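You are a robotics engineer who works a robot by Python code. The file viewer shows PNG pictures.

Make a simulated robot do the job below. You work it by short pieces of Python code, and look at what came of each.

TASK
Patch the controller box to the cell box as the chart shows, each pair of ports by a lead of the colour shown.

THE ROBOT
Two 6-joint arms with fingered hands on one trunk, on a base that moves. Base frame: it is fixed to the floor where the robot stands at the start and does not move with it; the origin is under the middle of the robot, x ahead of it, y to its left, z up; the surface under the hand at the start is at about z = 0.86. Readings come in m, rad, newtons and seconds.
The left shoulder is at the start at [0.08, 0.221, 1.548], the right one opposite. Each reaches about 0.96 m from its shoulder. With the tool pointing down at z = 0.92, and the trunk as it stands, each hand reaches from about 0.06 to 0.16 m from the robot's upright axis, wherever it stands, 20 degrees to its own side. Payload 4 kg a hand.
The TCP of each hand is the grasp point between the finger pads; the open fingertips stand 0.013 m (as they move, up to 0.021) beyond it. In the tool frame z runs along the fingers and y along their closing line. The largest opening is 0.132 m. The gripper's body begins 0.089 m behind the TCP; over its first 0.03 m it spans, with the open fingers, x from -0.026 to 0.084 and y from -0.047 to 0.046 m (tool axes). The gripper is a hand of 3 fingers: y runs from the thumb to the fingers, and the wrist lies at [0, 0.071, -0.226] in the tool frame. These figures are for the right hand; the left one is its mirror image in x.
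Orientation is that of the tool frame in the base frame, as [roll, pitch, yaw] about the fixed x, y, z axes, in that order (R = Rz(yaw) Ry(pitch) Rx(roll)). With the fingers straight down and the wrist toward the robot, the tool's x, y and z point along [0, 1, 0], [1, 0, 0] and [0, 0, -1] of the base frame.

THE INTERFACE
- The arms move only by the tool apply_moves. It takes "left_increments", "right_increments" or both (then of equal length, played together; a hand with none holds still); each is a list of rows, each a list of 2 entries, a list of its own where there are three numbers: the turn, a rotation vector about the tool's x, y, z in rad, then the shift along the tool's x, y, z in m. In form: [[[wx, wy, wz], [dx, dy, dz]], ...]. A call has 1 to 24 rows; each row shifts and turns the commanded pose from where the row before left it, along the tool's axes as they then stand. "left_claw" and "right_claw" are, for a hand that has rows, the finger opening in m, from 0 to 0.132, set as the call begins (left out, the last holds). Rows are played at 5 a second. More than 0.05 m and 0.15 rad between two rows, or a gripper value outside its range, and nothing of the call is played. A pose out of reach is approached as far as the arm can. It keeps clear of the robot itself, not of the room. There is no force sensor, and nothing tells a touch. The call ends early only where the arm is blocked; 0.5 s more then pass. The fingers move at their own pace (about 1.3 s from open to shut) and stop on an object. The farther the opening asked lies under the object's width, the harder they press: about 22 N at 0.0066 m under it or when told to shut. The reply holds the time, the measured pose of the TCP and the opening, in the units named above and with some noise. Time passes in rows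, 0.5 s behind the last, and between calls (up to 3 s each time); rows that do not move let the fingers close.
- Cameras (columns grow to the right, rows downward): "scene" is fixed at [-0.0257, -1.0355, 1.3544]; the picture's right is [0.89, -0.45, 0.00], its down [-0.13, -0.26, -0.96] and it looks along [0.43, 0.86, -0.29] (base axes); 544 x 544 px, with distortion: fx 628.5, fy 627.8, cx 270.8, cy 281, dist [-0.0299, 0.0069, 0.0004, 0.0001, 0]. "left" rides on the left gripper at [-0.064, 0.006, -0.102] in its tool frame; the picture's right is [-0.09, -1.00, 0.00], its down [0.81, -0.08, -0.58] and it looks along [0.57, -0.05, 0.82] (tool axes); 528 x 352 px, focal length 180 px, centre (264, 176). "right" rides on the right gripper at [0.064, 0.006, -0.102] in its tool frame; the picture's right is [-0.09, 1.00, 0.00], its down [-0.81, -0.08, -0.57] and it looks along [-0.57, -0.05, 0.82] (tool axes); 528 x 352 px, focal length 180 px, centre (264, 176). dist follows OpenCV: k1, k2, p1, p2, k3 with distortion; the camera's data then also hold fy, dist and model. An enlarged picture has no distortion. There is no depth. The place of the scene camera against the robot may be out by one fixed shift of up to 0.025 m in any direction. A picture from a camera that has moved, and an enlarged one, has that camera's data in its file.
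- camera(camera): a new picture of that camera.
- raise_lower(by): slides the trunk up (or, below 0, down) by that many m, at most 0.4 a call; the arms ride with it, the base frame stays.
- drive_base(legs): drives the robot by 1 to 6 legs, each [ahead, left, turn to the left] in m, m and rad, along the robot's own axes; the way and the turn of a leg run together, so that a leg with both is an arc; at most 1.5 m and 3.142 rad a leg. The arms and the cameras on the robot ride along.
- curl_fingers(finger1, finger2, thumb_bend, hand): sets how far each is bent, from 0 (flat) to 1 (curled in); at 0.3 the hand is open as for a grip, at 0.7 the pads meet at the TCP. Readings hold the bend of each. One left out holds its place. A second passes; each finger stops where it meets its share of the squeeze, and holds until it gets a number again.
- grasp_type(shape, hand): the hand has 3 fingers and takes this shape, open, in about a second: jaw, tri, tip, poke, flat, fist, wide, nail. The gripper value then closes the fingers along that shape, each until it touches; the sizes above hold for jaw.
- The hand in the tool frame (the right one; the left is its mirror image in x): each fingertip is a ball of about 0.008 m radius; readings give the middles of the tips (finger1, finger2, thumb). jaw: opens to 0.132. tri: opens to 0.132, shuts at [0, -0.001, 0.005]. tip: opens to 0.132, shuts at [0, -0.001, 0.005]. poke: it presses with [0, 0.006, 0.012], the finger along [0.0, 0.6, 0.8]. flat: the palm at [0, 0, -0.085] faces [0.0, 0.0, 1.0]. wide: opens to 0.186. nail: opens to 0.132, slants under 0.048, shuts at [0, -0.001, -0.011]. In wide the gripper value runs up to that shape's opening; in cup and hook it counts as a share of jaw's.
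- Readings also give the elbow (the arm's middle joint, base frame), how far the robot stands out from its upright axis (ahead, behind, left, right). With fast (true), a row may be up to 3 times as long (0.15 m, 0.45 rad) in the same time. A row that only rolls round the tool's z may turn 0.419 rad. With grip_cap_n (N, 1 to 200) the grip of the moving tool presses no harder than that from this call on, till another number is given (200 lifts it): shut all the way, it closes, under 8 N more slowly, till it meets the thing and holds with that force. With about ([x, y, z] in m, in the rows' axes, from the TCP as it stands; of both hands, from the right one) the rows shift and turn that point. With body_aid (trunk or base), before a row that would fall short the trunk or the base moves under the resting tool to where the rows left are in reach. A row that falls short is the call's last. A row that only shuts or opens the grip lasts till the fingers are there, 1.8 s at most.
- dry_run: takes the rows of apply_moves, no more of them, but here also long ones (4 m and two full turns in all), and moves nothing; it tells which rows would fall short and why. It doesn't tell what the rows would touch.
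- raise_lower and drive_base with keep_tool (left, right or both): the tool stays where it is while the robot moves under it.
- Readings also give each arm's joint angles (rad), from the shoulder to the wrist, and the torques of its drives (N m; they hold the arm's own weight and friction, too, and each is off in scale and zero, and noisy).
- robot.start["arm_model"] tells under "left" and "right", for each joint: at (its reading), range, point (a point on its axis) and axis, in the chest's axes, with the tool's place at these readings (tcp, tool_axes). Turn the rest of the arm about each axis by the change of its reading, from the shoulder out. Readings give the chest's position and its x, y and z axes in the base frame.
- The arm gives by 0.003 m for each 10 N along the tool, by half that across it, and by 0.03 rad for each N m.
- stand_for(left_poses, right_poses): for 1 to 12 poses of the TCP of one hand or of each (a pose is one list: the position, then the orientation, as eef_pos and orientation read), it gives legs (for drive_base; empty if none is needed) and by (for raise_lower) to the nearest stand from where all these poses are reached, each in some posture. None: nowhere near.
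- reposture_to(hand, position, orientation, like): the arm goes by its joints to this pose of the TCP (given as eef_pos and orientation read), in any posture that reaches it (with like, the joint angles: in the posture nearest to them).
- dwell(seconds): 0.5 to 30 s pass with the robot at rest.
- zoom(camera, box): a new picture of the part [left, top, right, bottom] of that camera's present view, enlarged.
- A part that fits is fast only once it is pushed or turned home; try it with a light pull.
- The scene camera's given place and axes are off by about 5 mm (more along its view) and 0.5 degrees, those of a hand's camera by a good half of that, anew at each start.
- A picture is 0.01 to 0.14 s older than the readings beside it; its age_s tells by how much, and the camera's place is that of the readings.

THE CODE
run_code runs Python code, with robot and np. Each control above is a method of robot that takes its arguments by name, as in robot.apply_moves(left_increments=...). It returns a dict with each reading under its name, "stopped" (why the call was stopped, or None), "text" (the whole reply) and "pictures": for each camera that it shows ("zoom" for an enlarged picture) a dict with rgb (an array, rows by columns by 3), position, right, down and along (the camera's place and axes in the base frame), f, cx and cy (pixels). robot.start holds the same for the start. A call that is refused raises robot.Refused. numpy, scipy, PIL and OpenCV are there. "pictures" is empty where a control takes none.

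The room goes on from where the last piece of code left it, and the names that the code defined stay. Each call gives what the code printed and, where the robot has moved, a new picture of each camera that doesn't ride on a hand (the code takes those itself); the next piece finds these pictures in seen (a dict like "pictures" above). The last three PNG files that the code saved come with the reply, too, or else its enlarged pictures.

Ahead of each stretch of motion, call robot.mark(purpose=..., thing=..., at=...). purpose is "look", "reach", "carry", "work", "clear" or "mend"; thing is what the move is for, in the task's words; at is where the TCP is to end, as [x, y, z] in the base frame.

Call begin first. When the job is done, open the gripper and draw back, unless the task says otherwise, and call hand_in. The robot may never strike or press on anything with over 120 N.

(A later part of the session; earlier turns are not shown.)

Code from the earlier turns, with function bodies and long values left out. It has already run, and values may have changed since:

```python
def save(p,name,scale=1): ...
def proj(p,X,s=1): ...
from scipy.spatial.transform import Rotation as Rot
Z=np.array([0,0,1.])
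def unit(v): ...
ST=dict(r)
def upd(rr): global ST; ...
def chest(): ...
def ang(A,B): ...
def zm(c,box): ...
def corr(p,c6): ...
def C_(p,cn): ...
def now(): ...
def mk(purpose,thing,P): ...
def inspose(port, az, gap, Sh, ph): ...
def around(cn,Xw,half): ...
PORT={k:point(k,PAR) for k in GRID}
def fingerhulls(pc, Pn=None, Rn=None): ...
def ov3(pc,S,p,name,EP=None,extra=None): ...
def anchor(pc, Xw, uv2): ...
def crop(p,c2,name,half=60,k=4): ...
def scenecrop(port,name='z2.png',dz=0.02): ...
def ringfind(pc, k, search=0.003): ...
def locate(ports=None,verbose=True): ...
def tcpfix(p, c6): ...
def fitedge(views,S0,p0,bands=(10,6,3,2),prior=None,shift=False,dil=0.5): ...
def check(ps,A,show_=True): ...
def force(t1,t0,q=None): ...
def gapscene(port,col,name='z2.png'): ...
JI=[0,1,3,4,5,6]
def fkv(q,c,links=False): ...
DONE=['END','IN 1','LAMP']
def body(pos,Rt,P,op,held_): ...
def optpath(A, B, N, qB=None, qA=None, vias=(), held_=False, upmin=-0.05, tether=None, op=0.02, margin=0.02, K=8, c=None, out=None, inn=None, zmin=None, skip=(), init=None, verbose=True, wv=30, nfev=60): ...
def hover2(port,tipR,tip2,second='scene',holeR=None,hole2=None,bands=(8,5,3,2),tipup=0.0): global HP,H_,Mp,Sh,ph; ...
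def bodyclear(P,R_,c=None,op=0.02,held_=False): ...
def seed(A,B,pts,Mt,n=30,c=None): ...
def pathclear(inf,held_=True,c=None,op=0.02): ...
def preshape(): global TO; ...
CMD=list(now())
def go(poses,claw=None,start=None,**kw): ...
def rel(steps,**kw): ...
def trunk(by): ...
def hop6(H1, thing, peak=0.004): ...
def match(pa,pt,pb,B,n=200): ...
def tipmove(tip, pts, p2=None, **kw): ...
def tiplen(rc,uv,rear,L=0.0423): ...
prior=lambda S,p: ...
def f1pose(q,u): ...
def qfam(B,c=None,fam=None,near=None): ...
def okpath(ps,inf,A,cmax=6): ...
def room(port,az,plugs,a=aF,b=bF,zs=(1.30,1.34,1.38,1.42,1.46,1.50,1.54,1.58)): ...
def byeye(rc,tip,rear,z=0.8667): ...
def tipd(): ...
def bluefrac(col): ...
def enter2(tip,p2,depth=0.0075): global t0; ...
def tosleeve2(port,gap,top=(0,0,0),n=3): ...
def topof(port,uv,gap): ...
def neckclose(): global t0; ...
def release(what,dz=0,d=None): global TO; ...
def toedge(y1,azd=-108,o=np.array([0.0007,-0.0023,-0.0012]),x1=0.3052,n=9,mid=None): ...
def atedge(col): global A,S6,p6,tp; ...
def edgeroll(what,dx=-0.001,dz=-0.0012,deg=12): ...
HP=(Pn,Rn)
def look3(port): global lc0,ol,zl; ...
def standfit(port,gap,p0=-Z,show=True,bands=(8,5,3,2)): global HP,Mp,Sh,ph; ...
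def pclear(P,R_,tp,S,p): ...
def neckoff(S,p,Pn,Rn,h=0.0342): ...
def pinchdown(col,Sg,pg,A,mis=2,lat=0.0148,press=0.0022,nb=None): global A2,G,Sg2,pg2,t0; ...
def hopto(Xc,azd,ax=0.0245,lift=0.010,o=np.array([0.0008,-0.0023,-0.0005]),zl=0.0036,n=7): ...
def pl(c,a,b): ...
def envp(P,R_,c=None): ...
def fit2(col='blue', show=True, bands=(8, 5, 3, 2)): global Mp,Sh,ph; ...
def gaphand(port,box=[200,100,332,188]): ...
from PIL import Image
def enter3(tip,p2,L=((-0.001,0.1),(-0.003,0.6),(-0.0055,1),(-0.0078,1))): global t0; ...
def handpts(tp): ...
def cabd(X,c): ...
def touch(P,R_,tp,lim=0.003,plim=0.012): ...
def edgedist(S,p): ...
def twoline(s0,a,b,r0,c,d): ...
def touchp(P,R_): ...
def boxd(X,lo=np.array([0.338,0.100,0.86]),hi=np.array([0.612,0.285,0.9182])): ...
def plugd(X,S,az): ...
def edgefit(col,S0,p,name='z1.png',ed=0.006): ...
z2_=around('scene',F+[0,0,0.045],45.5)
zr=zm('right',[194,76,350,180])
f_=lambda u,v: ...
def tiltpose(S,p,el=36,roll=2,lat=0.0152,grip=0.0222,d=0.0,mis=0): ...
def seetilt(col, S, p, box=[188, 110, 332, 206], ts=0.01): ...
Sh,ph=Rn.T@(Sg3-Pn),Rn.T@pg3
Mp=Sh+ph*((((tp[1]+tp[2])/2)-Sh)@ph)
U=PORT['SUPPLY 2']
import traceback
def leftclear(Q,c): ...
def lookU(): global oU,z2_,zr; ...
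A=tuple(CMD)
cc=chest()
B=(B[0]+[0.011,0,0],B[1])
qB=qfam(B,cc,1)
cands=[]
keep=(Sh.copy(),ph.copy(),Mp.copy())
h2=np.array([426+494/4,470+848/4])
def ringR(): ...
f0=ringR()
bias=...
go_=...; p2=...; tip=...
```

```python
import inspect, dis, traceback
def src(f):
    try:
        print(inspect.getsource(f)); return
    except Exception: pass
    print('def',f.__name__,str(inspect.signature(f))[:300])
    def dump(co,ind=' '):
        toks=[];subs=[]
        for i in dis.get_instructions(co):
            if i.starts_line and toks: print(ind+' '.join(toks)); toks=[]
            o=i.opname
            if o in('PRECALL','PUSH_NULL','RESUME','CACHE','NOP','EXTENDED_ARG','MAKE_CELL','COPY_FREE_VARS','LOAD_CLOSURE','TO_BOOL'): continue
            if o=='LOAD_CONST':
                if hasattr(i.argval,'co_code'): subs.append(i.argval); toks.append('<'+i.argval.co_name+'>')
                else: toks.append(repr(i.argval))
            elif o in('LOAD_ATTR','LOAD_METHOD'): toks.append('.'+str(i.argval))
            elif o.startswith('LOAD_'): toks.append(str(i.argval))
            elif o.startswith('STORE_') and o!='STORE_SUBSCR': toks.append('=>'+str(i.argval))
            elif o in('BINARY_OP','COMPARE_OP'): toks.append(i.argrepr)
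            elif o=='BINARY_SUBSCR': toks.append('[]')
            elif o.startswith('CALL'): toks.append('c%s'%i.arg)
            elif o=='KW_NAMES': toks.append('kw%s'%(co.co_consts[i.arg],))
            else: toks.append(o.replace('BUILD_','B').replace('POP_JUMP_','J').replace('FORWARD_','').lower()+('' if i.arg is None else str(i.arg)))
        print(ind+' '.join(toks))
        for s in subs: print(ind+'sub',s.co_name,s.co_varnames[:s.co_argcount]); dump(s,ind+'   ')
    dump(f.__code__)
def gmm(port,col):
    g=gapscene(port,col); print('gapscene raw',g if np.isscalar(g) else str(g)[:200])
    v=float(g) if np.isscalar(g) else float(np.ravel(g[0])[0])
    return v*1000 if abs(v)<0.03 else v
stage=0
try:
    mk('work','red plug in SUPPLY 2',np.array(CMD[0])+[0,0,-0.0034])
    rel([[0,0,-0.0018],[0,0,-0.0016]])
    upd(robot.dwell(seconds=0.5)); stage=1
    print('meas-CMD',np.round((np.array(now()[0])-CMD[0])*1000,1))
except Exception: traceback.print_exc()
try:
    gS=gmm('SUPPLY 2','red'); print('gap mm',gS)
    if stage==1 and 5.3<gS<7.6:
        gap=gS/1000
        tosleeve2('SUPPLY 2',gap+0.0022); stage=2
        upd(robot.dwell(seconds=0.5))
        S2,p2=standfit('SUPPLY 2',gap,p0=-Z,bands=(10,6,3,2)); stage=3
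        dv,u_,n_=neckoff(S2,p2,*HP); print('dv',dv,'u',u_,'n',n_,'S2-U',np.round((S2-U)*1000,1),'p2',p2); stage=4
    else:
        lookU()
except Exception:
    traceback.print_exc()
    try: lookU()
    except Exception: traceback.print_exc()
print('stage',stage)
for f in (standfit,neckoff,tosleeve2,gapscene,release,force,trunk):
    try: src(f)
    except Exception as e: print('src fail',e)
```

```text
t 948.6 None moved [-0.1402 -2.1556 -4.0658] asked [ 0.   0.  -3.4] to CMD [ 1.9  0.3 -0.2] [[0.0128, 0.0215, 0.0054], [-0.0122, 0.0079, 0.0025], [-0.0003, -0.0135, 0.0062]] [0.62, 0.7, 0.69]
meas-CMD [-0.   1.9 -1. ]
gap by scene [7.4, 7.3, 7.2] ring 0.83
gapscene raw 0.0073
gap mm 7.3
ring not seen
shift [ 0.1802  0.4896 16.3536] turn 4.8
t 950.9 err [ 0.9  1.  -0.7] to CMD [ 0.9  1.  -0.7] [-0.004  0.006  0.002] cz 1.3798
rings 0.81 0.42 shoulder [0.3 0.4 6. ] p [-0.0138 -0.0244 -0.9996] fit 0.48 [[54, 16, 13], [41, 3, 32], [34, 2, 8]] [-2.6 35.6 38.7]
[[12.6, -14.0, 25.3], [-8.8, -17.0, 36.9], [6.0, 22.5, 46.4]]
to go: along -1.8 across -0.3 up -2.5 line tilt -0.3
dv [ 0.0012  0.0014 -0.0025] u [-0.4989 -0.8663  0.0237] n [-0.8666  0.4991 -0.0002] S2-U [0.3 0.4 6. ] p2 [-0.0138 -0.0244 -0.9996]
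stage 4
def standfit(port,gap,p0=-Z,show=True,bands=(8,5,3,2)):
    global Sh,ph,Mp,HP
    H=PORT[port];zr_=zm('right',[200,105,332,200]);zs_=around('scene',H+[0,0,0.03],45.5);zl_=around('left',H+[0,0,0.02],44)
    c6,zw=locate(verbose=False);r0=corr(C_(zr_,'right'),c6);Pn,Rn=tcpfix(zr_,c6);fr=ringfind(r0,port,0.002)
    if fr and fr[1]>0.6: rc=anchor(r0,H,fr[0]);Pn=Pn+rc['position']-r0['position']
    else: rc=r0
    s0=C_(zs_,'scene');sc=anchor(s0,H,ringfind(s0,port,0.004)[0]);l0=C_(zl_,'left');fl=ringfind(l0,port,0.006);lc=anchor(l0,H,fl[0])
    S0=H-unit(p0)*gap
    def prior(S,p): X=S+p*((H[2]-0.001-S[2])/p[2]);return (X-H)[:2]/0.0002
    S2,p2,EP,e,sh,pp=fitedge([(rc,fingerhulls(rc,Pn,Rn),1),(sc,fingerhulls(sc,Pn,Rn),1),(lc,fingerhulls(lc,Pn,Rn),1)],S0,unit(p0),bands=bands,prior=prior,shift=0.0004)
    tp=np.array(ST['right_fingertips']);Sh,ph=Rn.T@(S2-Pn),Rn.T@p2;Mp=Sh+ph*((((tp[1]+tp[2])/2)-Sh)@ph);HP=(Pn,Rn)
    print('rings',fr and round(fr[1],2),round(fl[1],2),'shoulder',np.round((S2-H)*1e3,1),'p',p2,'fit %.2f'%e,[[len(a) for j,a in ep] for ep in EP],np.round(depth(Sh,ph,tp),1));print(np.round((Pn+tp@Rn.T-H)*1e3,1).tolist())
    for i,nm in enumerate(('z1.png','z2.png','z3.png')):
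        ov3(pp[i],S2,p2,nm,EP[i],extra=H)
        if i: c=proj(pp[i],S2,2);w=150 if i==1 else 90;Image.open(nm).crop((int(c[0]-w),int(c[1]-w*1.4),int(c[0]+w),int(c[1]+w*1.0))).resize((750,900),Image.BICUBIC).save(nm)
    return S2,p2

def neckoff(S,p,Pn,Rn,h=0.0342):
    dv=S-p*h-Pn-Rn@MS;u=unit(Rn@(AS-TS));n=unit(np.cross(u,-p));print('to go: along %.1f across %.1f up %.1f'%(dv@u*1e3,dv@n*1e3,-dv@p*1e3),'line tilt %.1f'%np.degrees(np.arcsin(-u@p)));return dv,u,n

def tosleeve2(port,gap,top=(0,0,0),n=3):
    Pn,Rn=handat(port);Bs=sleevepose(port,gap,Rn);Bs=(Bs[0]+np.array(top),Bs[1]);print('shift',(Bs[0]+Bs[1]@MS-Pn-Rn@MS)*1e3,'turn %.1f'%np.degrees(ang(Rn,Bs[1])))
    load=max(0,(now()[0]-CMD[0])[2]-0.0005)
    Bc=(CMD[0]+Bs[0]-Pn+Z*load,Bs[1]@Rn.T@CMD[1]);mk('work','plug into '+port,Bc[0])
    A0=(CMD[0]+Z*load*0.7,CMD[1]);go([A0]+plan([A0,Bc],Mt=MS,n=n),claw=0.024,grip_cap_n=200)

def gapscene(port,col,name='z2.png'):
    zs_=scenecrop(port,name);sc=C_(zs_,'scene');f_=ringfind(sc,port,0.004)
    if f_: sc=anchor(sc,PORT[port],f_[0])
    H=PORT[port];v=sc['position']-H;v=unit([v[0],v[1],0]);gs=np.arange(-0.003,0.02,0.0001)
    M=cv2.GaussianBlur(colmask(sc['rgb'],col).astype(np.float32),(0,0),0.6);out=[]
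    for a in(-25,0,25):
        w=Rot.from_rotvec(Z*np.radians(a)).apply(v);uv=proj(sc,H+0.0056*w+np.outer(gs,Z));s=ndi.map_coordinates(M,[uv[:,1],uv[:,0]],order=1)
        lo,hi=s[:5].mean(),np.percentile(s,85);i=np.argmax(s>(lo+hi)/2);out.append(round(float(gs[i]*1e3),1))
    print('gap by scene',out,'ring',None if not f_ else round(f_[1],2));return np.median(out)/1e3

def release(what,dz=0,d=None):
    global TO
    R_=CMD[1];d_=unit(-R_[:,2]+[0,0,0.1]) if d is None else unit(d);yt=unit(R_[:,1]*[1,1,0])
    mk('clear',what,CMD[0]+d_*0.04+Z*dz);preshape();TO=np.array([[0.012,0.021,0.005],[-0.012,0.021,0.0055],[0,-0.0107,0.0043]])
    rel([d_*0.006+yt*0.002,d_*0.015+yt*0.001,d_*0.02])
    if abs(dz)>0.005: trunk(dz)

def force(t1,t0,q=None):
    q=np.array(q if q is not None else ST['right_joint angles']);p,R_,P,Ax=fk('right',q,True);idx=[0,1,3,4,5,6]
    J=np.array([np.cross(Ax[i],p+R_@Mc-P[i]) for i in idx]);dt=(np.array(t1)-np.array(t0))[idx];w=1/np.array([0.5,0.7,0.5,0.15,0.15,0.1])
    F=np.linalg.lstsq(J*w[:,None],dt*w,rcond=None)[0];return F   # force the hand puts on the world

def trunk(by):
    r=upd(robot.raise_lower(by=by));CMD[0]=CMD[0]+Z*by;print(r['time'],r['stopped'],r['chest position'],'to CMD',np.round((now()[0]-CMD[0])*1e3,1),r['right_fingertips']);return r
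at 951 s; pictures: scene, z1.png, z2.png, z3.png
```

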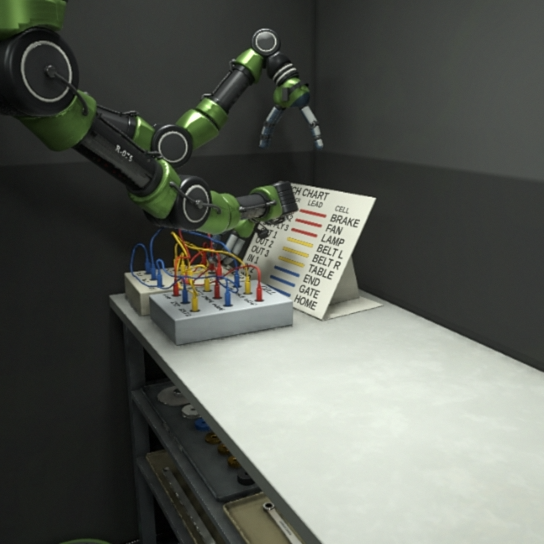

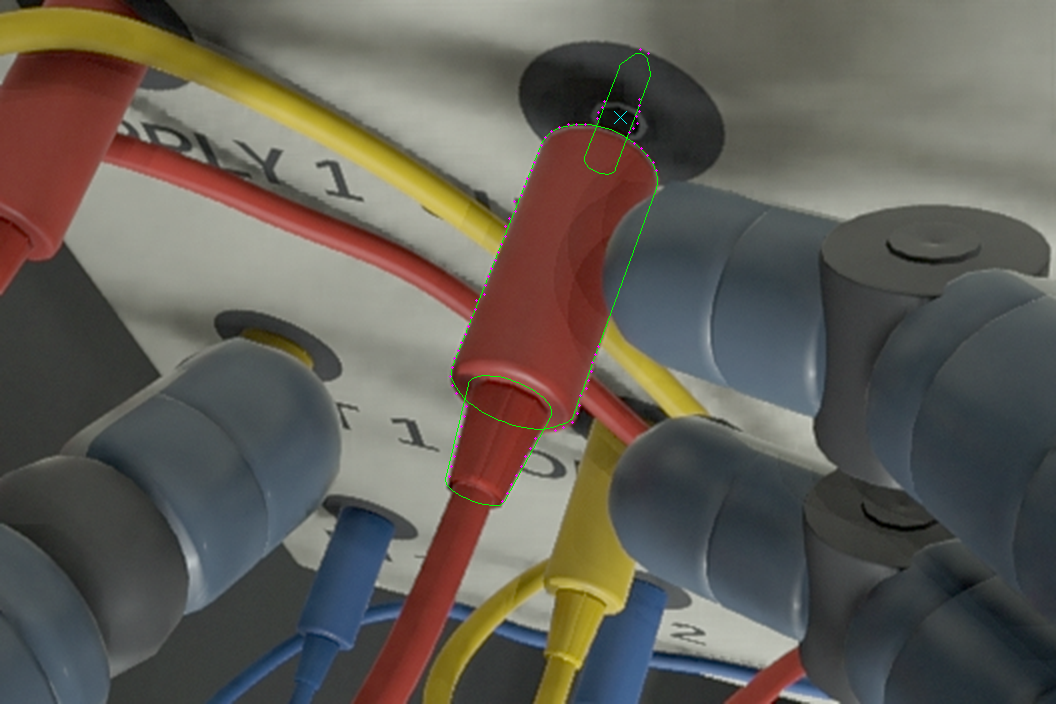

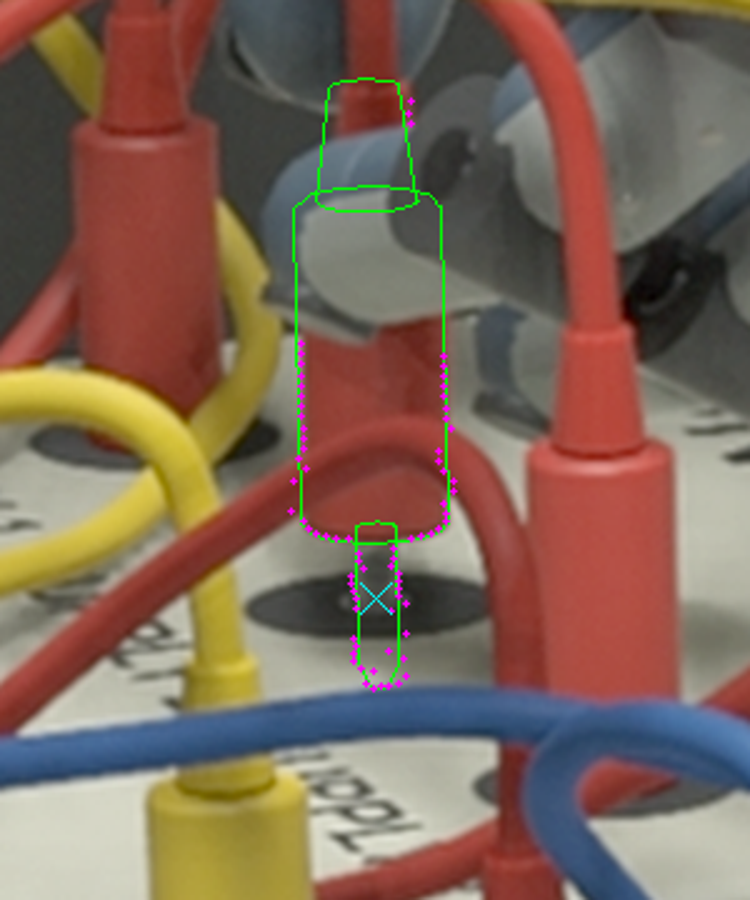

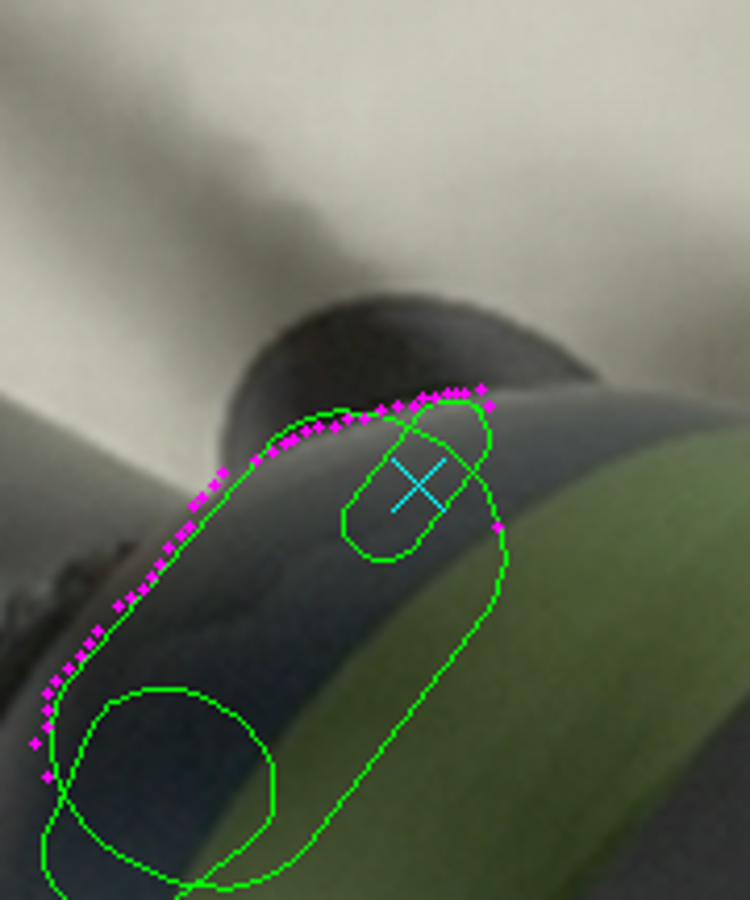

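```python
def standfit2(port,gap,p0=-Z,bands=(8,5,3,2)):
    global Sh,ph,Mp,HP
    H=PORT[port];zr_=zm('right',[200,105,332,200]);zs_=around('scene',H+[0,0,0.03],45.5)
    c6,zw=locate(verbose=False);r0=corr(C_(zr_,'right'),c6);Pn,Rn=tcpfix(zr_,c6);fr=ringfind(r0,port,0.002)
    if fr and fr[1]>0.6: rc=anchor(r0,H,fr[0]);Pn=Pn+rc['position']-r0['position']
    else: rc=r0
    s0=C_(zs_,'scene');sc=anchor(s0,H,ringfind(s0,port,0.004)[0])
    S0=H-unit(p0)*gap
    def prior(S,p): X=S+p*((H[2]-0.001-S[2])/p[2]);return (X-H)[:2]/0.0002
    S2,p2,EP,e,sh,pp=fitedge([(rc,fingerhulls(rc,Pn,Rn),1),(sc,fingerhulls(sc,Pn,Rn),1)],S0,unit(p0),bands=bands,prior=prior,shift=0.0004)
    tp=np.array(ST['right_fingertips']);Sh,ph=Rn.T@(S2-Pn),Rn.T@p2;Mp=Sh+ph*((((tp[1]+tp[2])/2)-Sh)@ph);HP=(Pn,Rn)
    print('ring',fr and round(fr[1],2),'shoulder',np.round((S2-H)*1e3,1),'p',p2,'fit %.2f'%e,[[len(a) for j,a in ep] for ep in EP]);print(np.round((Pn+tp@Rn.T-H)*1e3,1).tolist())
    return S2,p2
dv3=dv.copy(); ok=True; stage=0
try:
    S2b,p2b=standfit2('SUPPLY 2',0.006,p0=p2,bands=(6,4,3,2)); dv2,u2,n2=neckoff(S2b,p2b,*HP)
    print('diff mm',np.round((dv2-dv3)*1e3,2))
    if np.linalg.norm(dv2-dv3)<0.0018: dv=0.7*dv2+0.3*dv3; u_,n_=u2,n2
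    else: ok=False
except Exception:
    traceback.print_exc(); dv=dv3
if ok:
    try:
        mv=0.6*(dv@u_)*u_+(dv@n_-0.0011)*n_+Z*dv[2]; print('correct',np.round(mv*1e3,1))
        mk('work','red plug into SUPPLY 2',CMD[0]+mv-Z*0.0155)
        rel([mv]); stage=1
        t0=ST['right_joint torques']
        upd(robot.curl_fingers(finger1=0.625,finger2=0.712,thumb_bend=0.735,hand='right')); stage=2
        td=tipd(); print('tipd',td,ST['right_fingertips'])
        if 14<td<22:
            rel([n_*0.0002-Z*0.002,n_*0.0002-Z*0.004,-Z*0.004,-Z*0.0035,-Z*0.002]); stage=3
            upd(robot.dwell(seconds=0.5))
            print('force',np.round(force(ST['right_joint torques'],t0),1),'meas-CMD',np.round((now()[0]-CMD[0])*1e3,1),'tipd',tipd())
            g1=gapscene('SUPPLY 2','red','z3.png')
            if g1<0.0007:
                mk('work','light pull on the red plug in SUPPLY 2',CMD[0]+Z*0.0155)
                rel([Z*0.005,Z*0.005,Z*0.0035,Z*0.002]); stage=4
                upd(robot.dwell(seconds=0.5))
                print('force',np.round(force(ST['right_joint torques'],t0),1),'meas-CMD',np.round((now()[0]-CMD[0])*1e3,1),'tipd',tipd())
                g2=gapscene('SUPPLY 2','red','z2.png')
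    except Exception: traceback.print_exc()
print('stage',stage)
try: lookU()
except Exception: traceback.print_exc()
for f in (rel,preshape,lookU,scenecrop,around,zm,crop,save,bodyclear,check,tipd):
    try: src(f)
    except Exception as e: print('src fail',e)
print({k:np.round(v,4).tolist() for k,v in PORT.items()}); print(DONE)
```

```text
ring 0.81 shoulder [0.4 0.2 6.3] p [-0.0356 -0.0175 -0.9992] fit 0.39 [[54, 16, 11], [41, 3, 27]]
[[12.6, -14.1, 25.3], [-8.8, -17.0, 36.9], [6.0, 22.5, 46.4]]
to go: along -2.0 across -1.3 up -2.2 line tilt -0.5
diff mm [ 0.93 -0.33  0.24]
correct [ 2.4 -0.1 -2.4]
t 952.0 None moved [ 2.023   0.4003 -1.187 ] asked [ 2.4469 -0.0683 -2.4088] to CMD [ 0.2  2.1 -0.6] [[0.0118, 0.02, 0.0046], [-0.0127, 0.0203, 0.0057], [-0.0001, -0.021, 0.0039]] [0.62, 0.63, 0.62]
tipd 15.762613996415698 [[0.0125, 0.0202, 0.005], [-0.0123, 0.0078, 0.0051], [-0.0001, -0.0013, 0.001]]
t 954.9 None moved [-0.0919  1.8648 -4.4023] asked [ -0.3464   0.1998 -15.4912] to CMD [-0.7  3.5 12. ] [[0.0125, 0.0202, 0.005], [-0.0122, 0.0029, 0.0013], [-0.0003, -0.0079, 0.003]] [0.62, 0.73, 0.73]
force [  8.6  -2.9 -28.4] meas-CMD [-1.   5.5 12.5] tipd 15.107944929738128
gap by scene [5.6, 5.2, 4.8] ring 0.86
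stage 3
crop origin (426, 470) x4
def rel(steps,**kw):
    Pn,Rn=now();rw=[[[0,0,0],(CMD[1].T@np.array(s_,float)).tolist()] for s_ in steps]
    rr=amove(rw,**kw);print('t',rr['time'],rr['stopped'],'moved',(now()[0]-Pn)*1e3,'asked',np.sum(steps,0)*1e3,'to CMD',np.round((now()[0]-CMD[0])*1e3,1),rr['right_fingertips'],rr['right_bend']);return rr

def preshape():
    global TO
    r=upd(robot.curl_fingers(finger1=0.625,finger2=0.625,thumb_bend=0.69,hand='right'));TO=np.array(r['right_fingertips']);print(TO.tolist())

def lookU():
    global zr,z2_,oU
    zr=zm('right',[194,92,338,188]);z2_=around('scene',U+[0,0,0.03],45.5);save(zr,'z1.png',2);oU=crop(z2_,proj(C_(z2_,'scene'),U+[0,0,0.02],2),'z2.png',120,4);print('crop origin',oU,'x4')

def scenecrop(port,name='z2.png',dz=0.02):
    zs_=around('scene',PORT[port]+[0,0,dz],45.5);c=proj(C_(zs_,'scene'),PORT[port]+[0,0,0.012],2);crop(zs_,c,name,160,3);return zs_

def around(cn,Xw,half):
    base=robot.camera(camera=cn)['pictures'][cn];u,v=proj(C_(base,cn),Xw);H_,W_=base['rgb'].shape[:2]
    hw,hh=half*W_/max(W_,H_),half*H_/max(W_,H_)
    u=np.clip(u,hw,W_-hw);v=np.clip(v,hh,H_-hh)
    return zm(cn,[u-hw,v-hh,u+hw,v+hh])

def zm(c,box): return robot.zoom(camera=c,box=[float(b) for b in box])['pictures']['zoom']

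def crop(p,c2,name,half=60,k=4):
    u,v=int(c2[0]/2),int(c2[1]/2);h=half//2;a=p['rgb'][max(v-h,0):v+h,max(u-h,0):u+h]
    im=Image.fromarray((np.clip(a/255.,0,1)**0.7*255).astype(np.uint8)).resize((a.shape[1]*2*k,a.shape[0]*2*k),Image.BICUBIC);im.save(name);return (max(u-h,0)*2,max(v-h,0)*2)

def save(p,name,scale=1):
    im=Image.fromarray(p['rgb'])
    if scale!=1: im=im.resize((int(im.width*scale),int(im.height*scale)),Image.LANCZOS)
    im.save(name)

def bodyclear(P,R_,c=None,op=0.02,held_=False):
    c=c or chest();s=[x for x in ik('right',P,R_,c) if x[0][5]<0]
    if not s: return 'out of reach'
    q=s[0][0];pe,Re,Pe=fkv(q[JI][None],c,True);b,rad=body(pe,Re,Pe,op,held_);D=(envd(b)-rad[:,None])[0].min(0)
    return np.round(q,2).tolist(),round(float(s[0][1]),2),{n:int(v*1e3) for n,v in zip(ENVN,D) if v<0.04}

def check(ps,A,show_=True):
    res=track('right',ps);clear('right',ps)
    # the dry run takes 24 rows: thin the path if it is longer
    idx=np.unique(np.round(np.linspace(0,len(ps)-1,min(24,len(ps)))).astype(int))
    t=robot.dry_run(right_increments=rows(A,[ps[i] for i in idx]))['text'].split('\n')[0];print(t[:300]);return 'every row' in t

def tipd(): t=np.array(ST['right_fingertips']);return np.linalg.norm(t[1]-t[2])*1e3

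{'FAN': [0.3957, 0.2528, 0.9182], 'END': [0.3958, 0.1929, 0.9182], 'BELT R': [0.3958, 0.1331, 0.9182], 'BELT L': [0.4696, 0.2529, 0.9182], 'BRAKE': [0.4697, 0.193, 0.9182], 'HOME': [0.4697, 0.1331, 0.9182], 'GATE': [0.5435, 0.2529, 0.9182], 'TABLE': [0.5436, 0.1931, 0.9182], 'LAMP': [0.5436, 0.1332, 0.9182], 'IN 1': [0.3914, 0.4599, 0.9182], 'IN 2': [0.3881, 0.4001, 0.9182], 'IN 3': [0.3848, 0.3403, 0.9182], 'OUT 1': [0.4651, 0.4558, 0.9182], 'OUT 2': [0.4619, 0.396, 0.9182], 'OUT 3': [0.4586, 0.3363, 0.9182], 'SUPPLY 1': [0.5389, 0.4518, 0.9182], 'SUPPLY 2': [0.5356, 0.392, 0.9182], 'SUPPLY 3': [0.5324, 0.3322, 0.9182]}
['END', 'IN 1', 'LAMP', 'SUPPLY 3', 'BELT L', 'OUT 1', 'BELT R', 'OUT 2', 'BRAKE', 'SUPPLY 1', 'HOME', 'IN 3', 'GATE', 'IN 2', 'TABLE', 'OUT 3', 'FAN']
at 955 s; pictures: scene, z3.png, z1.png, z2.png
```

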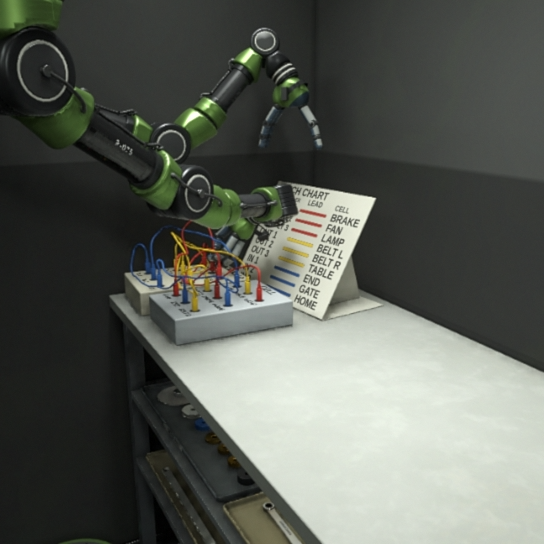

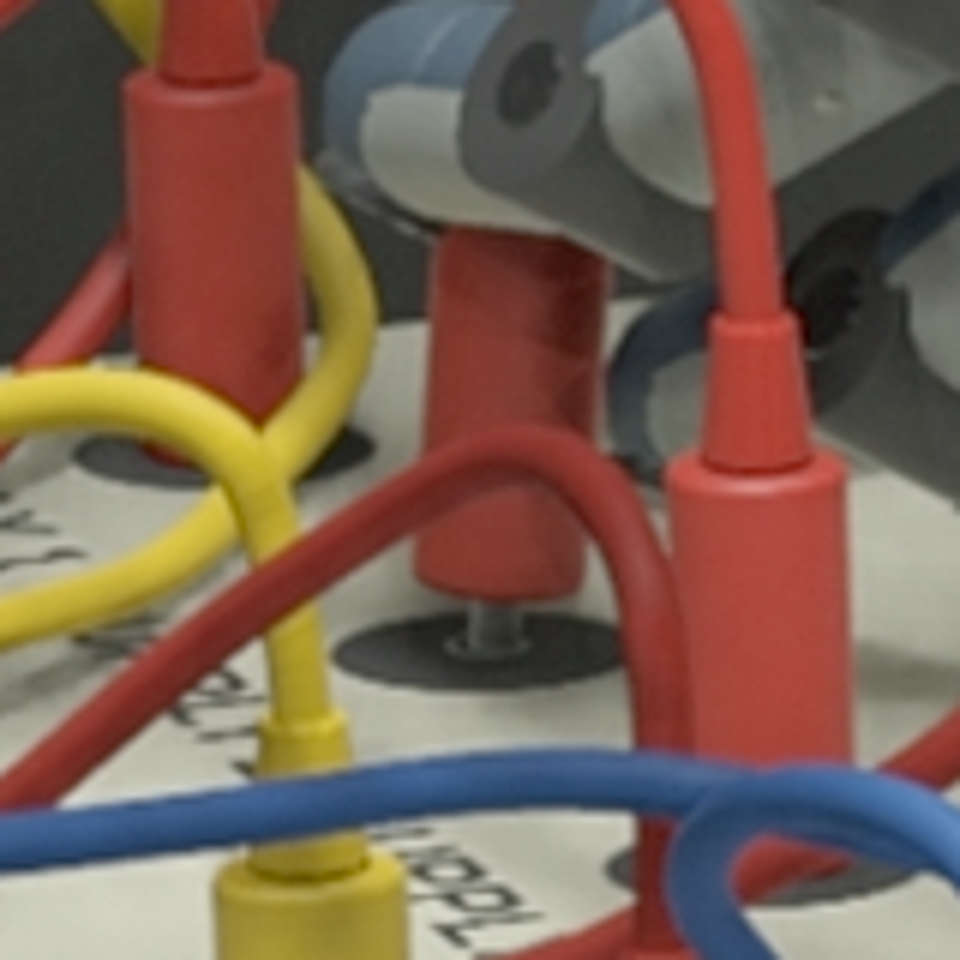

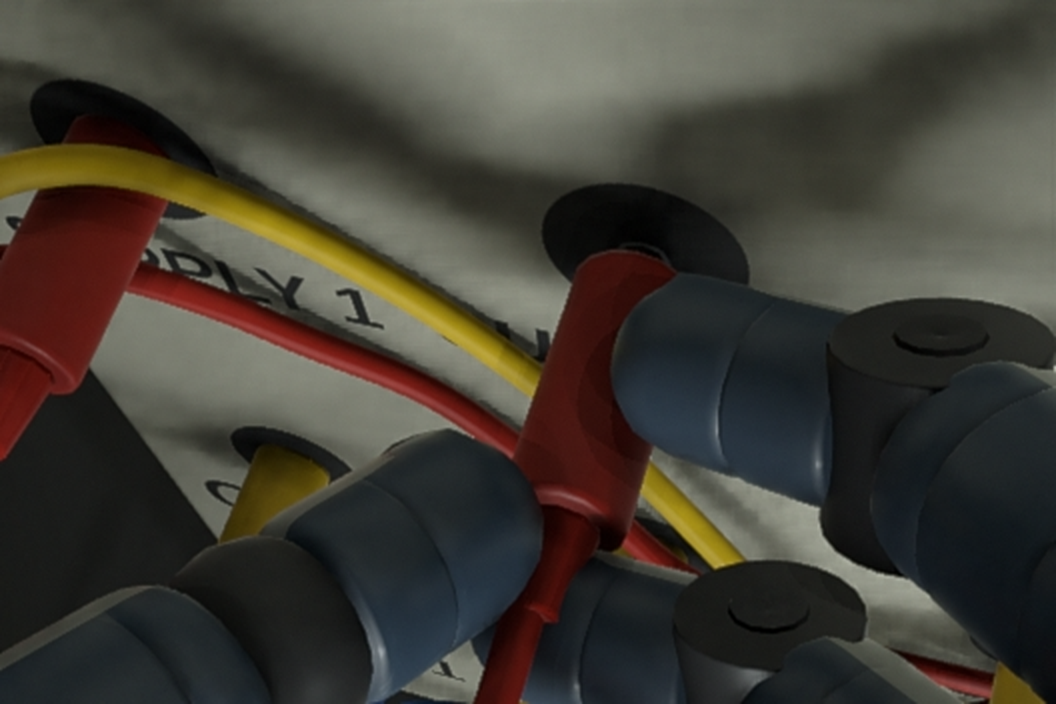

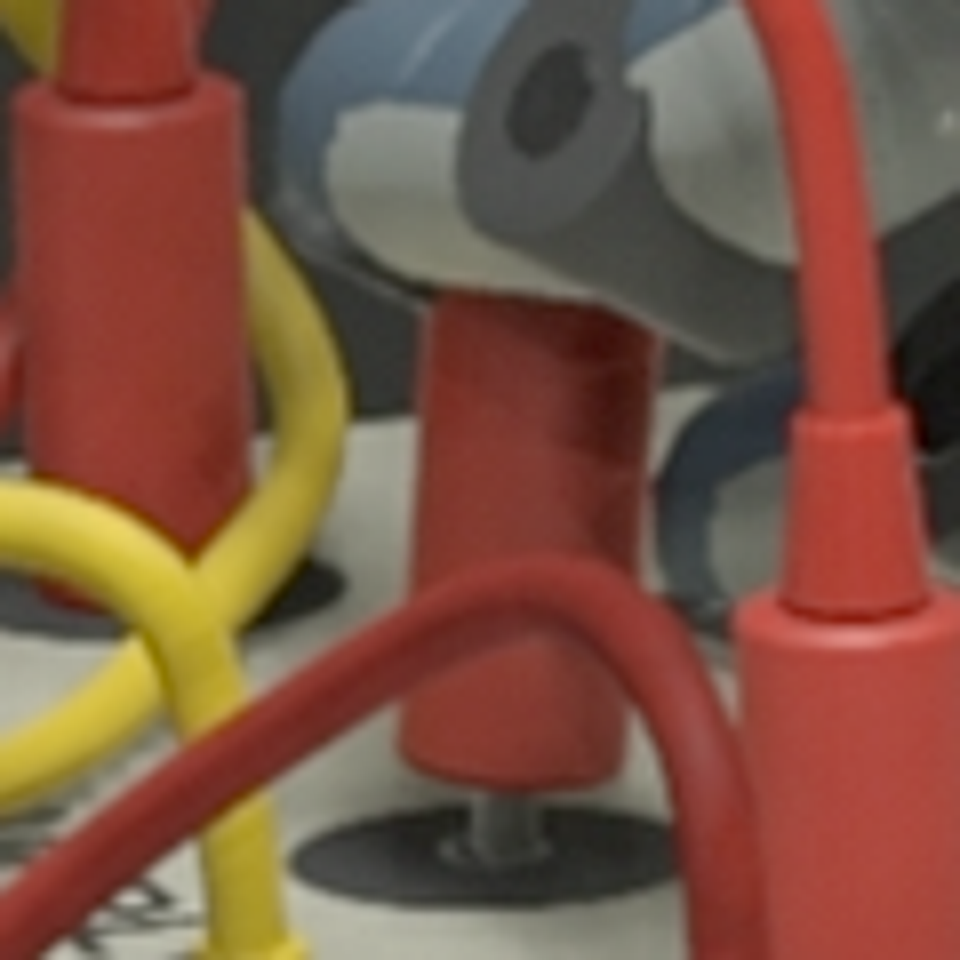

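```python
from PIL import ImageDraw
TILES=[];FS=[None];PL=[-unit(np.array([2.9,-4.0,39.]))];T0=[t0]
def pst(tag,dw=True):
    global HP
    if dw: upd(robot.dwell(seconds=0.5))
    H=U;port='SUPPLY 2';o={'good':False}
    o['gap']=g=gapscene(port,'red','tmp.png');o['F']=force(ST['right_joint torques'],T0[0])
    try:
        zr_=zm('right',[200,105,332,200]);zs_=around('scene',H+[0,0,0.03],45.5)
        c6,zw=locate(verbose=False);r0=corr(C_(zr_,'right'),c6);Pn,Rn=tcpfix(zr_,c6);fr=ringfind(r0,port,0.002)
        if fr and fr[1]>0.6: rc=anchor(r0,H,fr[0]);Pn=Pn+rc['position']-r0['position']
        else: rc=r0
        s0=C_(zs_,'scene');fs=ringfind(s0,port,0.004)
        if fs and (FS[0] is None or fs[1]>0.7): FS[0]=fs[0]
        sc=anchor(s0,H,FS[0])
        def prior(S,p): X=S+p*((H[2]-0.001-S[2])/p[2]);return (X-H)[:2]/0.0003
        V=[(rc,fingerhulls(rc,Pn,Rn),1),(sc,fingerhulls(sc,Pn,Rn),1)];res=[]
        for p0 in [PL[0],-Z]+[-unit(np.array([a,b,1.])) for a,b in((.07,0),(-.07,0),(0,.07),(0,-.07))]:
            try:
                S,p,EP,e,sh,pp=fitedge(V,H-unit(p0)*max(g,0),unit(p0),bands=(8,5,3,2),prior=prior,shift=0.0004)
                n=sum(len(a) for ep in EP for j,a in ep[:2]);res.append((n/(e+0.3),n,e,S,p,EP,pp))
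            except Exception as ex: pass
        res.sort(key=lambda x:-x[0]);sco,n,e,S,p,EP,pp=res[0]
        tp=Pn+np.array(ST['right_fingertips'])@Rn.T;nk=S-p*0.034;mid=(tp[1]+tp[2])/2;HP=(Pn,Rn)
        o.update(S=S,p=p,t=(nk-H)[:2],r=(nk-mid)[:2],good=bool(e<0.85 and n>=40 and -p[2]>0.98))
        if o['good']: PL[0]=p
        print('   starts',[(x[1],round(x[2],2),np.round((x[3]-x[4]*0.034-H)[:2]*1e3,1).tolist()) for x in res])
        print('>>',tag,'good',o['good'],'gap %.1f/%.1f'%(g*1e3,(S-H)[2]*1e3),'t',np.round(o['t']*1e3,1),'r',np.round(o['r']*1e3,1),'mid over shoulder %.1f'%((mid-S)[2]*1e3),'F',np.round(o['F'],1),'ring',fr and round(fr[1],2))
        print('   tips',np.round((tp-H)*1e3,1).tolist(),'tool',ST['right_fingertips'][1:],'tipd %.1f'%tipd(),'meas-CMD',np.round((now()[0]-CMD[0])*1e3,1))
        tl=[]
        for i in(0,1):
            ov3(pp[i],S,p,'tmp.png',EP[i],extra=H);im=Image.open('tmp.png').convert('RGB');c=proj(pp[i],H+[0,0,0.02],2);w=(230,110)[i]
            im=im.crop((int(c[0]-w),int(c[1]-w*1.4),int(c[0]+w),int(c[1]+w*1.4))).resize((320,448),Image.BICUBIC);ImageDraw.Draw(im).text((4,4),tag,fill=(255,255,0));tl.append(im)
        TILES.append(tl)
    except Exception:
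        traceback.print_exc();print('>>',tag,'no fit; gap %.1f'%(g*1e3),'F',np.round(o['F'],1))
    return o
def montage():
    for i,nm in enumerate(('m1.png','m2.png')):
        n=max(1,len(TILES));c=min(n,4);M=Image.new('RGB',(320*c,448*((n+c-1)//c)))
        for k,tl in enumerate(TILES): M.paste(tl[i],(320*(k%c),448*(k//c)))
        M.save(nm)
def press_home(sp,steps=(0.004,0.0035,0.003,0.003,0.002,0.002),ff=np.array([-0.06,-0.05,0])):
    g0=sp['gap'];r0=sp.get('r') if sp['good'] else None;tot=0
    mk('work','red plug into SUPPLY 2',CMD[0]-Z*(g0+0.0093))
    for k,dz in enumerate(steps):
        lat=np.zeros(3)
        if sp['good']:
            lat[:2]=-0.8*sp['t'];m=np.linalg.norm(lat);lim=0.0028 if k==0 else 0.002
            if m>lim: lat*=lim/m
        lat=lat+ff*dz
        rel([lat*0.6-Z*dz*0.4,lat*0.4-Z*dz*0.6]);tot+=dz
        sp=pst('push %.1f'%(tot*1e3))
        if sp['gap']<0.0007:
            more=g0+0.0093-tot
            if more>0.001: rel([-Z*more*0.6,-Z*more*0.4]);tot+=more;sp=pst('home %.1f'%(tot*1e3))
            return True,tot,g0,sp
        if sp['good'] and r0 is not None and np.linalg.norm(sp['r']-r0)>0.0042: print('slipping off');break
        if sp['F'][2]<-32: print('force limit');break
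    return False,tot,g0,sp
def pull_test(tot,g0):
    up=tot-g0+0.0062;mk('work','light pull on the red plug in SUPPLY 2',CMD[0]+Z*up)
    rel([Z*up*f for f in(0.32,0.32,0.23,0.13)]);return pst('pull')
stage=0;home=False
try:
    print('tips after dwell',ST['right_fingertips'])
    sL=pst('jammed',dw=False)
    mk('mend','red plug in SUPPLY 2',CMD[0]+Z*0.014)
    rel([Z*0.006,Z*0.005,Z*0.003]);stage=1
    upd(robot.curl_fingers(finger1=0.625,finger2=0.625,thumb_bend=0.625,hand='right'));stage=2
    T0[0]=ST['right_joint torques']
    sO=pst('open',dw=False)
    if sO['good'] and 0.003<sO['gap']<0.0085:
        dv,u_,n_=neckoff(sO['S'],sO['p'],*HP)
        mv=0.6*(dv@u_)*u_+(dv@n_-0.0012)*n_+Z*dv[2];print('correct',np.round(mv*1e3,1))
        if np.linalg.norm(mv)<0.008:
            if np.linalg.norm(mv)>0.0005: mk('mend','red plug in SUPPLY 2',CMD[0]+mv);rel([mv])
            T0[0]=ST['right_joint torques']
            upd(robot.curl_fingers(finger1=0.625,finger2=0.712,thumb_bend=0.735,hand='right'));stage=3
            sC=pst('closed',dw=False)
            if sC['good'] and 14<tipd()<22 and np.linalg.norm(sC['r'])<0.0045 and sC['gap']<0.0085:
                home,tot,g0,sP=press_home(sC);stage=4
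                if home: sQ=pull_test(tot,g0);stage=5
except Exception: traceback.print_exc()
print('stage',stage,'home',home)
try: lookU()
except Exception: traceback.print_exc()
try: montage()
except Exception: traceback.print_exc()
```

```text
tips after dwell [[0.0125, 0.0202, 0.005], [-0.0118, 0.0059, 0.0019], [0.0002, -0.0032, 0.0007]]
gap by scene [5.6, 5.1, 4.8] ring 0.85
   starts [(94, np.float64(0.39), [2.9, -1.6]), (95, np.float64(0.44), [3.5, -1.8]), (94, np.float64(0.44), [2.8, -1.6]), (103, np.float64(0.6), [-2.8, -0.2]), (100, np.float64(0.58), [-2.3, -0.4]), (86, np.float64(0.73), [-1.6, 2.8])]
>> jammed good True gap 5.1/4.3 t [ 2.9 -1.6] r [ 0.7 -5.1] mid over shoulder 35.0 F [  8.6  -2.9 -28.4] ring 0.65
   tips [[14.1, -10.4, 20.0], [-3.6, -1.3, 40.3], [7.8, 8.3, 38.2]] tool [[-0.0118, 0.0059, 0.0019], [0.0002, -0.0032, 0.0007]] tipd 15.1 meas-CMD [-1.   5.5 12.5]
t 956.7 None moved [ 0.5431 -3.995   1.402 ] asked [ 0.  0. 14.] to CMD [-0.4  1.5 -0.1] [[0.0125, 0.0202, 0.005], [-0.0127, 0.0021, 0.0049], [-0.0005, -0.0158, 0.007]] [0.62, 0.72, 0.69]
gap by scene [5.4, 5.0, 5.1] ring 0.78
   starts [(116, np.float64(0.36), [1.5, -0.2]), (116, np.float64(0.37), [1.4, -0.1]), (117, np.float64(0.38), [1.3, -0.1]), (117, np.float64(0.39), [1.5, -0.2]), (115, np.float64(0.53), [-1.7, 0.8]), (80, np.float64(0.48), [0.6, -2.2])]
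>> open good True gap 5.1/4.8 t [ 1.5 -0.2] r [ 0.1 -2.6] mid over shoulder 31.4 F [0. 0. 0.] ring 0.62
   tips [[16.7, -13.6, 20.8], [-6.4, -19.8, 29.1], [9.2, 24.7, 43.3]] tool [[-0.0121, 0.0248, 0.0085], [-0.0006, -0.0229, 0.0043]] tipd 49.2 meas-CMD [ 1.5  1.9 -0.4]
to go: along 1.1 across 1.4 up -0.1 line tilt 0.4
correct [-0.5 -0.5 -0. ]
t 958.8 None moved [-0.1364  0.1659 -0.2368] asked [-0.4766 -0.5195 -0.0246] to CMD [ 1.8  2.6 -0.6] [[0.0125, 0.0202, 0.005], [-0.0124, 0.0214, 0.0054], [-0.0006, -0.0229, 0.0043]] [0.62, 0.62, 0.62]
gap by scene [4.9, 4.3, 4.5] ring 0.83
   starts [(82, np.float64(0.3), [0.5, -2.3]), (83, np.float64(0.34), [0.6, -2.3]), (83, np.float64(0.34), [0.4, -2.3]), (82, np.float64(0.34), [0.5, -2.2]), (83, np.float64(0.35), [0.6, -2.3]), (66, np.float64(0.48), [1.6, 0.2])]
>> closed good True gap 4.5/4.4 t [ 0.5 -2.3] r [-0.3  1.4] mid over shoulder 32.3 F [ 1.   0.6 -3.2] ring 0.65
   tips [[14.7, -14.3, 21.4], [-7.0, -10.4, 34.8], [8.6, 3.2, 38.7]] tool [[-0.0122, 0.0135, 0.0073], [0.0006, -0.0018, 0.0006]] tipd 21.0 meas-CMD [ 1.7  2.4 -0. ]
t 961.1 None moved [-1.0826  0.544  -2.1126] asked [-0.642   1.6064 -4.    ] to CMD [1.3 1.2 1.7] [[0.0125, 0.0202, 0.005], [-0.0126, 0.0123, 0.007], [-0.0001, -0.005, 0.0022]] [0.62, 0.67, 0.74]
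gap by scene [4.1, 4.3, 4.3] ring 0.83
   starts [(94, np.float64(0.31), [0.9, 2.7]), (92, np.float64(0.3), [0.8, 2.7]), (93, np.float64(0.31), [0.9, 2.7]), (82, np.float64(0.6), [0.1, -0.7]), (80, np.float64(0.61), [0.7, 0.3]), (70, np.float64(0.51), [-0.8, -2.7])]
>> push 4.0 good True gap 4.3/3.3 t [0.9 2.7] r [ 1.5 -0.8] mid over shoulder 30.5 F [ 2.5  5.4 -4. ] ring 0.56
   tips [[13.5, -14.5, 17.0], [-6.5, -6.9, 33.2], [5.1, 13.9, 34.4]] tool [[-0.0118, 0.0089, 0.0055], [0.0, -0.0118, 0.0054]] tipd 23.8 meas-CMD [ 1.2  0.6 -1.1]
t 962.4 None moved [-0.5787  2.5895  2.3302] asked [-0.8094 -2.0831 -3.5   ] to CMD [1.4 5.3 4.8] [[0.0125, 0.0202, 0.005], [-0.0123, 0.0149, 0.008], [-0.0001, -0.0015, 0.0004]] [0.62, 0.65, 0.76]
gap by scene [2.8, 2.5, 2.5] ring 0.81
   starts [(73, np.float64(0.31), [1.0, -2.7]), (72, np.float64(0.31), [1.0, -2.7]), (72, np.float64(0.31), [1.0, -2.7]), (72, np.float64(0.33), [1.0, -2.8]), (59, np.float64(0.36), [2.2, 0.1]), (58, np.float64(0.37), [2.1, 0.2])]
>> push 7.5 good True gap 2.5/2.7 t [ 1.  -2.7] r [ 1.2 -0.4] mid over shoulder 31.1 F [  2.6  -3.8 -12.9] ring 0.62
   tips [[14.1, -12.2, 18.7], [-8.0, -9.4, 31.2], [7.6, 4.8, 36.6]] tool [[-0.0123, 0.0149, 0.008], [-0.0001, -0.0015, 0.0004]] tipd 21.8 meas-CMD [1.5 5.1 4.7]
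t 963.9 None moved [-0.9451  0.0644 -2.8618] asked [-0.8544  1.7329 -3.    ] to CMD [1.4 3.5 4.9] [[0.0125, 0.0202, 0.005], [-0.0117, 0.0147, 0.0079], [-0.0001, -0.0015, 0.0004]] [0.62, 0.65, 0.76]
gap by scene [-0.2, -0.4, -0.5] ring 0.81
   starts [(76, np.float64(0.51), [1.4, -1.9]), (73, np.float64(0.5), [1.1, -1.8]), (74, np.float64(0.53), [1.5, -2.0]), (76, np.float64(0.58), [1.5, -1.9]), (74, np.float64(0.58), [0.2, -1.5]), (72, np.float64(0.58), [-1.4, -1.1])]
>> push 10.5 good True gap -0.4/-0.1 t [ 1.4 -1.9] r [ 1.9 -1. ] mid over shoulder 31.4 F [  1.6  -2.  -12.9] ring 0.57
   tips [[13.7, -10.9, 16.3], [-7.9, -7.9, 28.5], [7.1, 6.2, 34.1]] tool [[-0.0117, 0.0147, 0.0079], [-0.0001, -0.0015, 0.0004]] tipd 21.3 meas-CMD [1.3 3.5 4.9]
t 965.0 None moved [-0.087   0.147  -0.2976] asked [ 0.   0.  -3.3] to CMD [1.3 3.7 7.9] [[0.0125, 0.0202, 0.005], [-0.0117, 0.0147, 0.0079], [-0.0001, -0.0015, 0.0004]] [0.62, 0.65, 0.76]
gap by scene [0.1, -0.1, -0.2] ring 0.71
   starts [(80, np.float64(0.48), [4.1, 0.4]), (77, np.float64(0.5), [4.0, 0.4]), (83, np.float64(0.61), [2.7, 0.9]), (73, np.float64(0.54), [4.0, 0.4]), (81, np.float64(0.65), [3.5, 0.6]), (40, np.float64(0.75), [4.8, -2.3])]
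>> home 13.8 good True gap -0.1/0.6 t [4.1 0.4] r [ 7.8 -3.3] mid over shoulder 25.5 F [ 4.3  4.1 -5.4] ring 0.51
   tips [[11.0, -15.2, 9.2], [-9.6, -7.0, 25.1], [2.1, 14.3, 27.1]] tool [[-0.0121, 0.0085, 0.0063], [-0.0005, -0.013, 0.0057]] tipd 24.4 meas-CMD [-1.7  0.1  1.1]
t 967.1 None moved [ 3.3242  1.9288 12.5765] asked [ 0.   0.  15.5] to CMD [ 1.6  2.  -1.9] [[0.0125, 0.0202, 0.005], [-0.0126, 0.0039, 0.005], [-0.0007, -0.0072, 0.004]] [0.62, 0.72, 0.7]
gap by scene [0.2, -0.0, -0.1] ring 0.79
   starts [(131, np.float64(0.39), [1.4, 0.1]), (130, np.float64(0.41), [1.4, 0.0]), (131, np.float64(0.41), [1.4, 0.1]), (130, np.float64(0.43), [1.4, 0.1]), (131, np.float64(0.44), [1.4, 0.0]), (130, np.float64(0.48), [1.0, 0.2])]
>> pull good True gap 0.0/-0.4 t [1.4 0.1] r [ 2.9 -4.9] mid over shoulder 40.1 F [1.1 0.2 2.6] ring 0.69
   tips [[12.8, -12.8, 21.7], [-7.2, -0.8, 40.4], [4.2, 10.7, 38.9]] tool [[-0.0126, 0.0039, 0.005], [-0.0007, -0.0072, 0.004]] tipd 16.3 meas-CMD [ 1.6  2.1 -1.5]
stage 5 home True
crop origin (426, 470) x4
at 968 s; pictures: scene, z2.png, m1.png, m2.png
```

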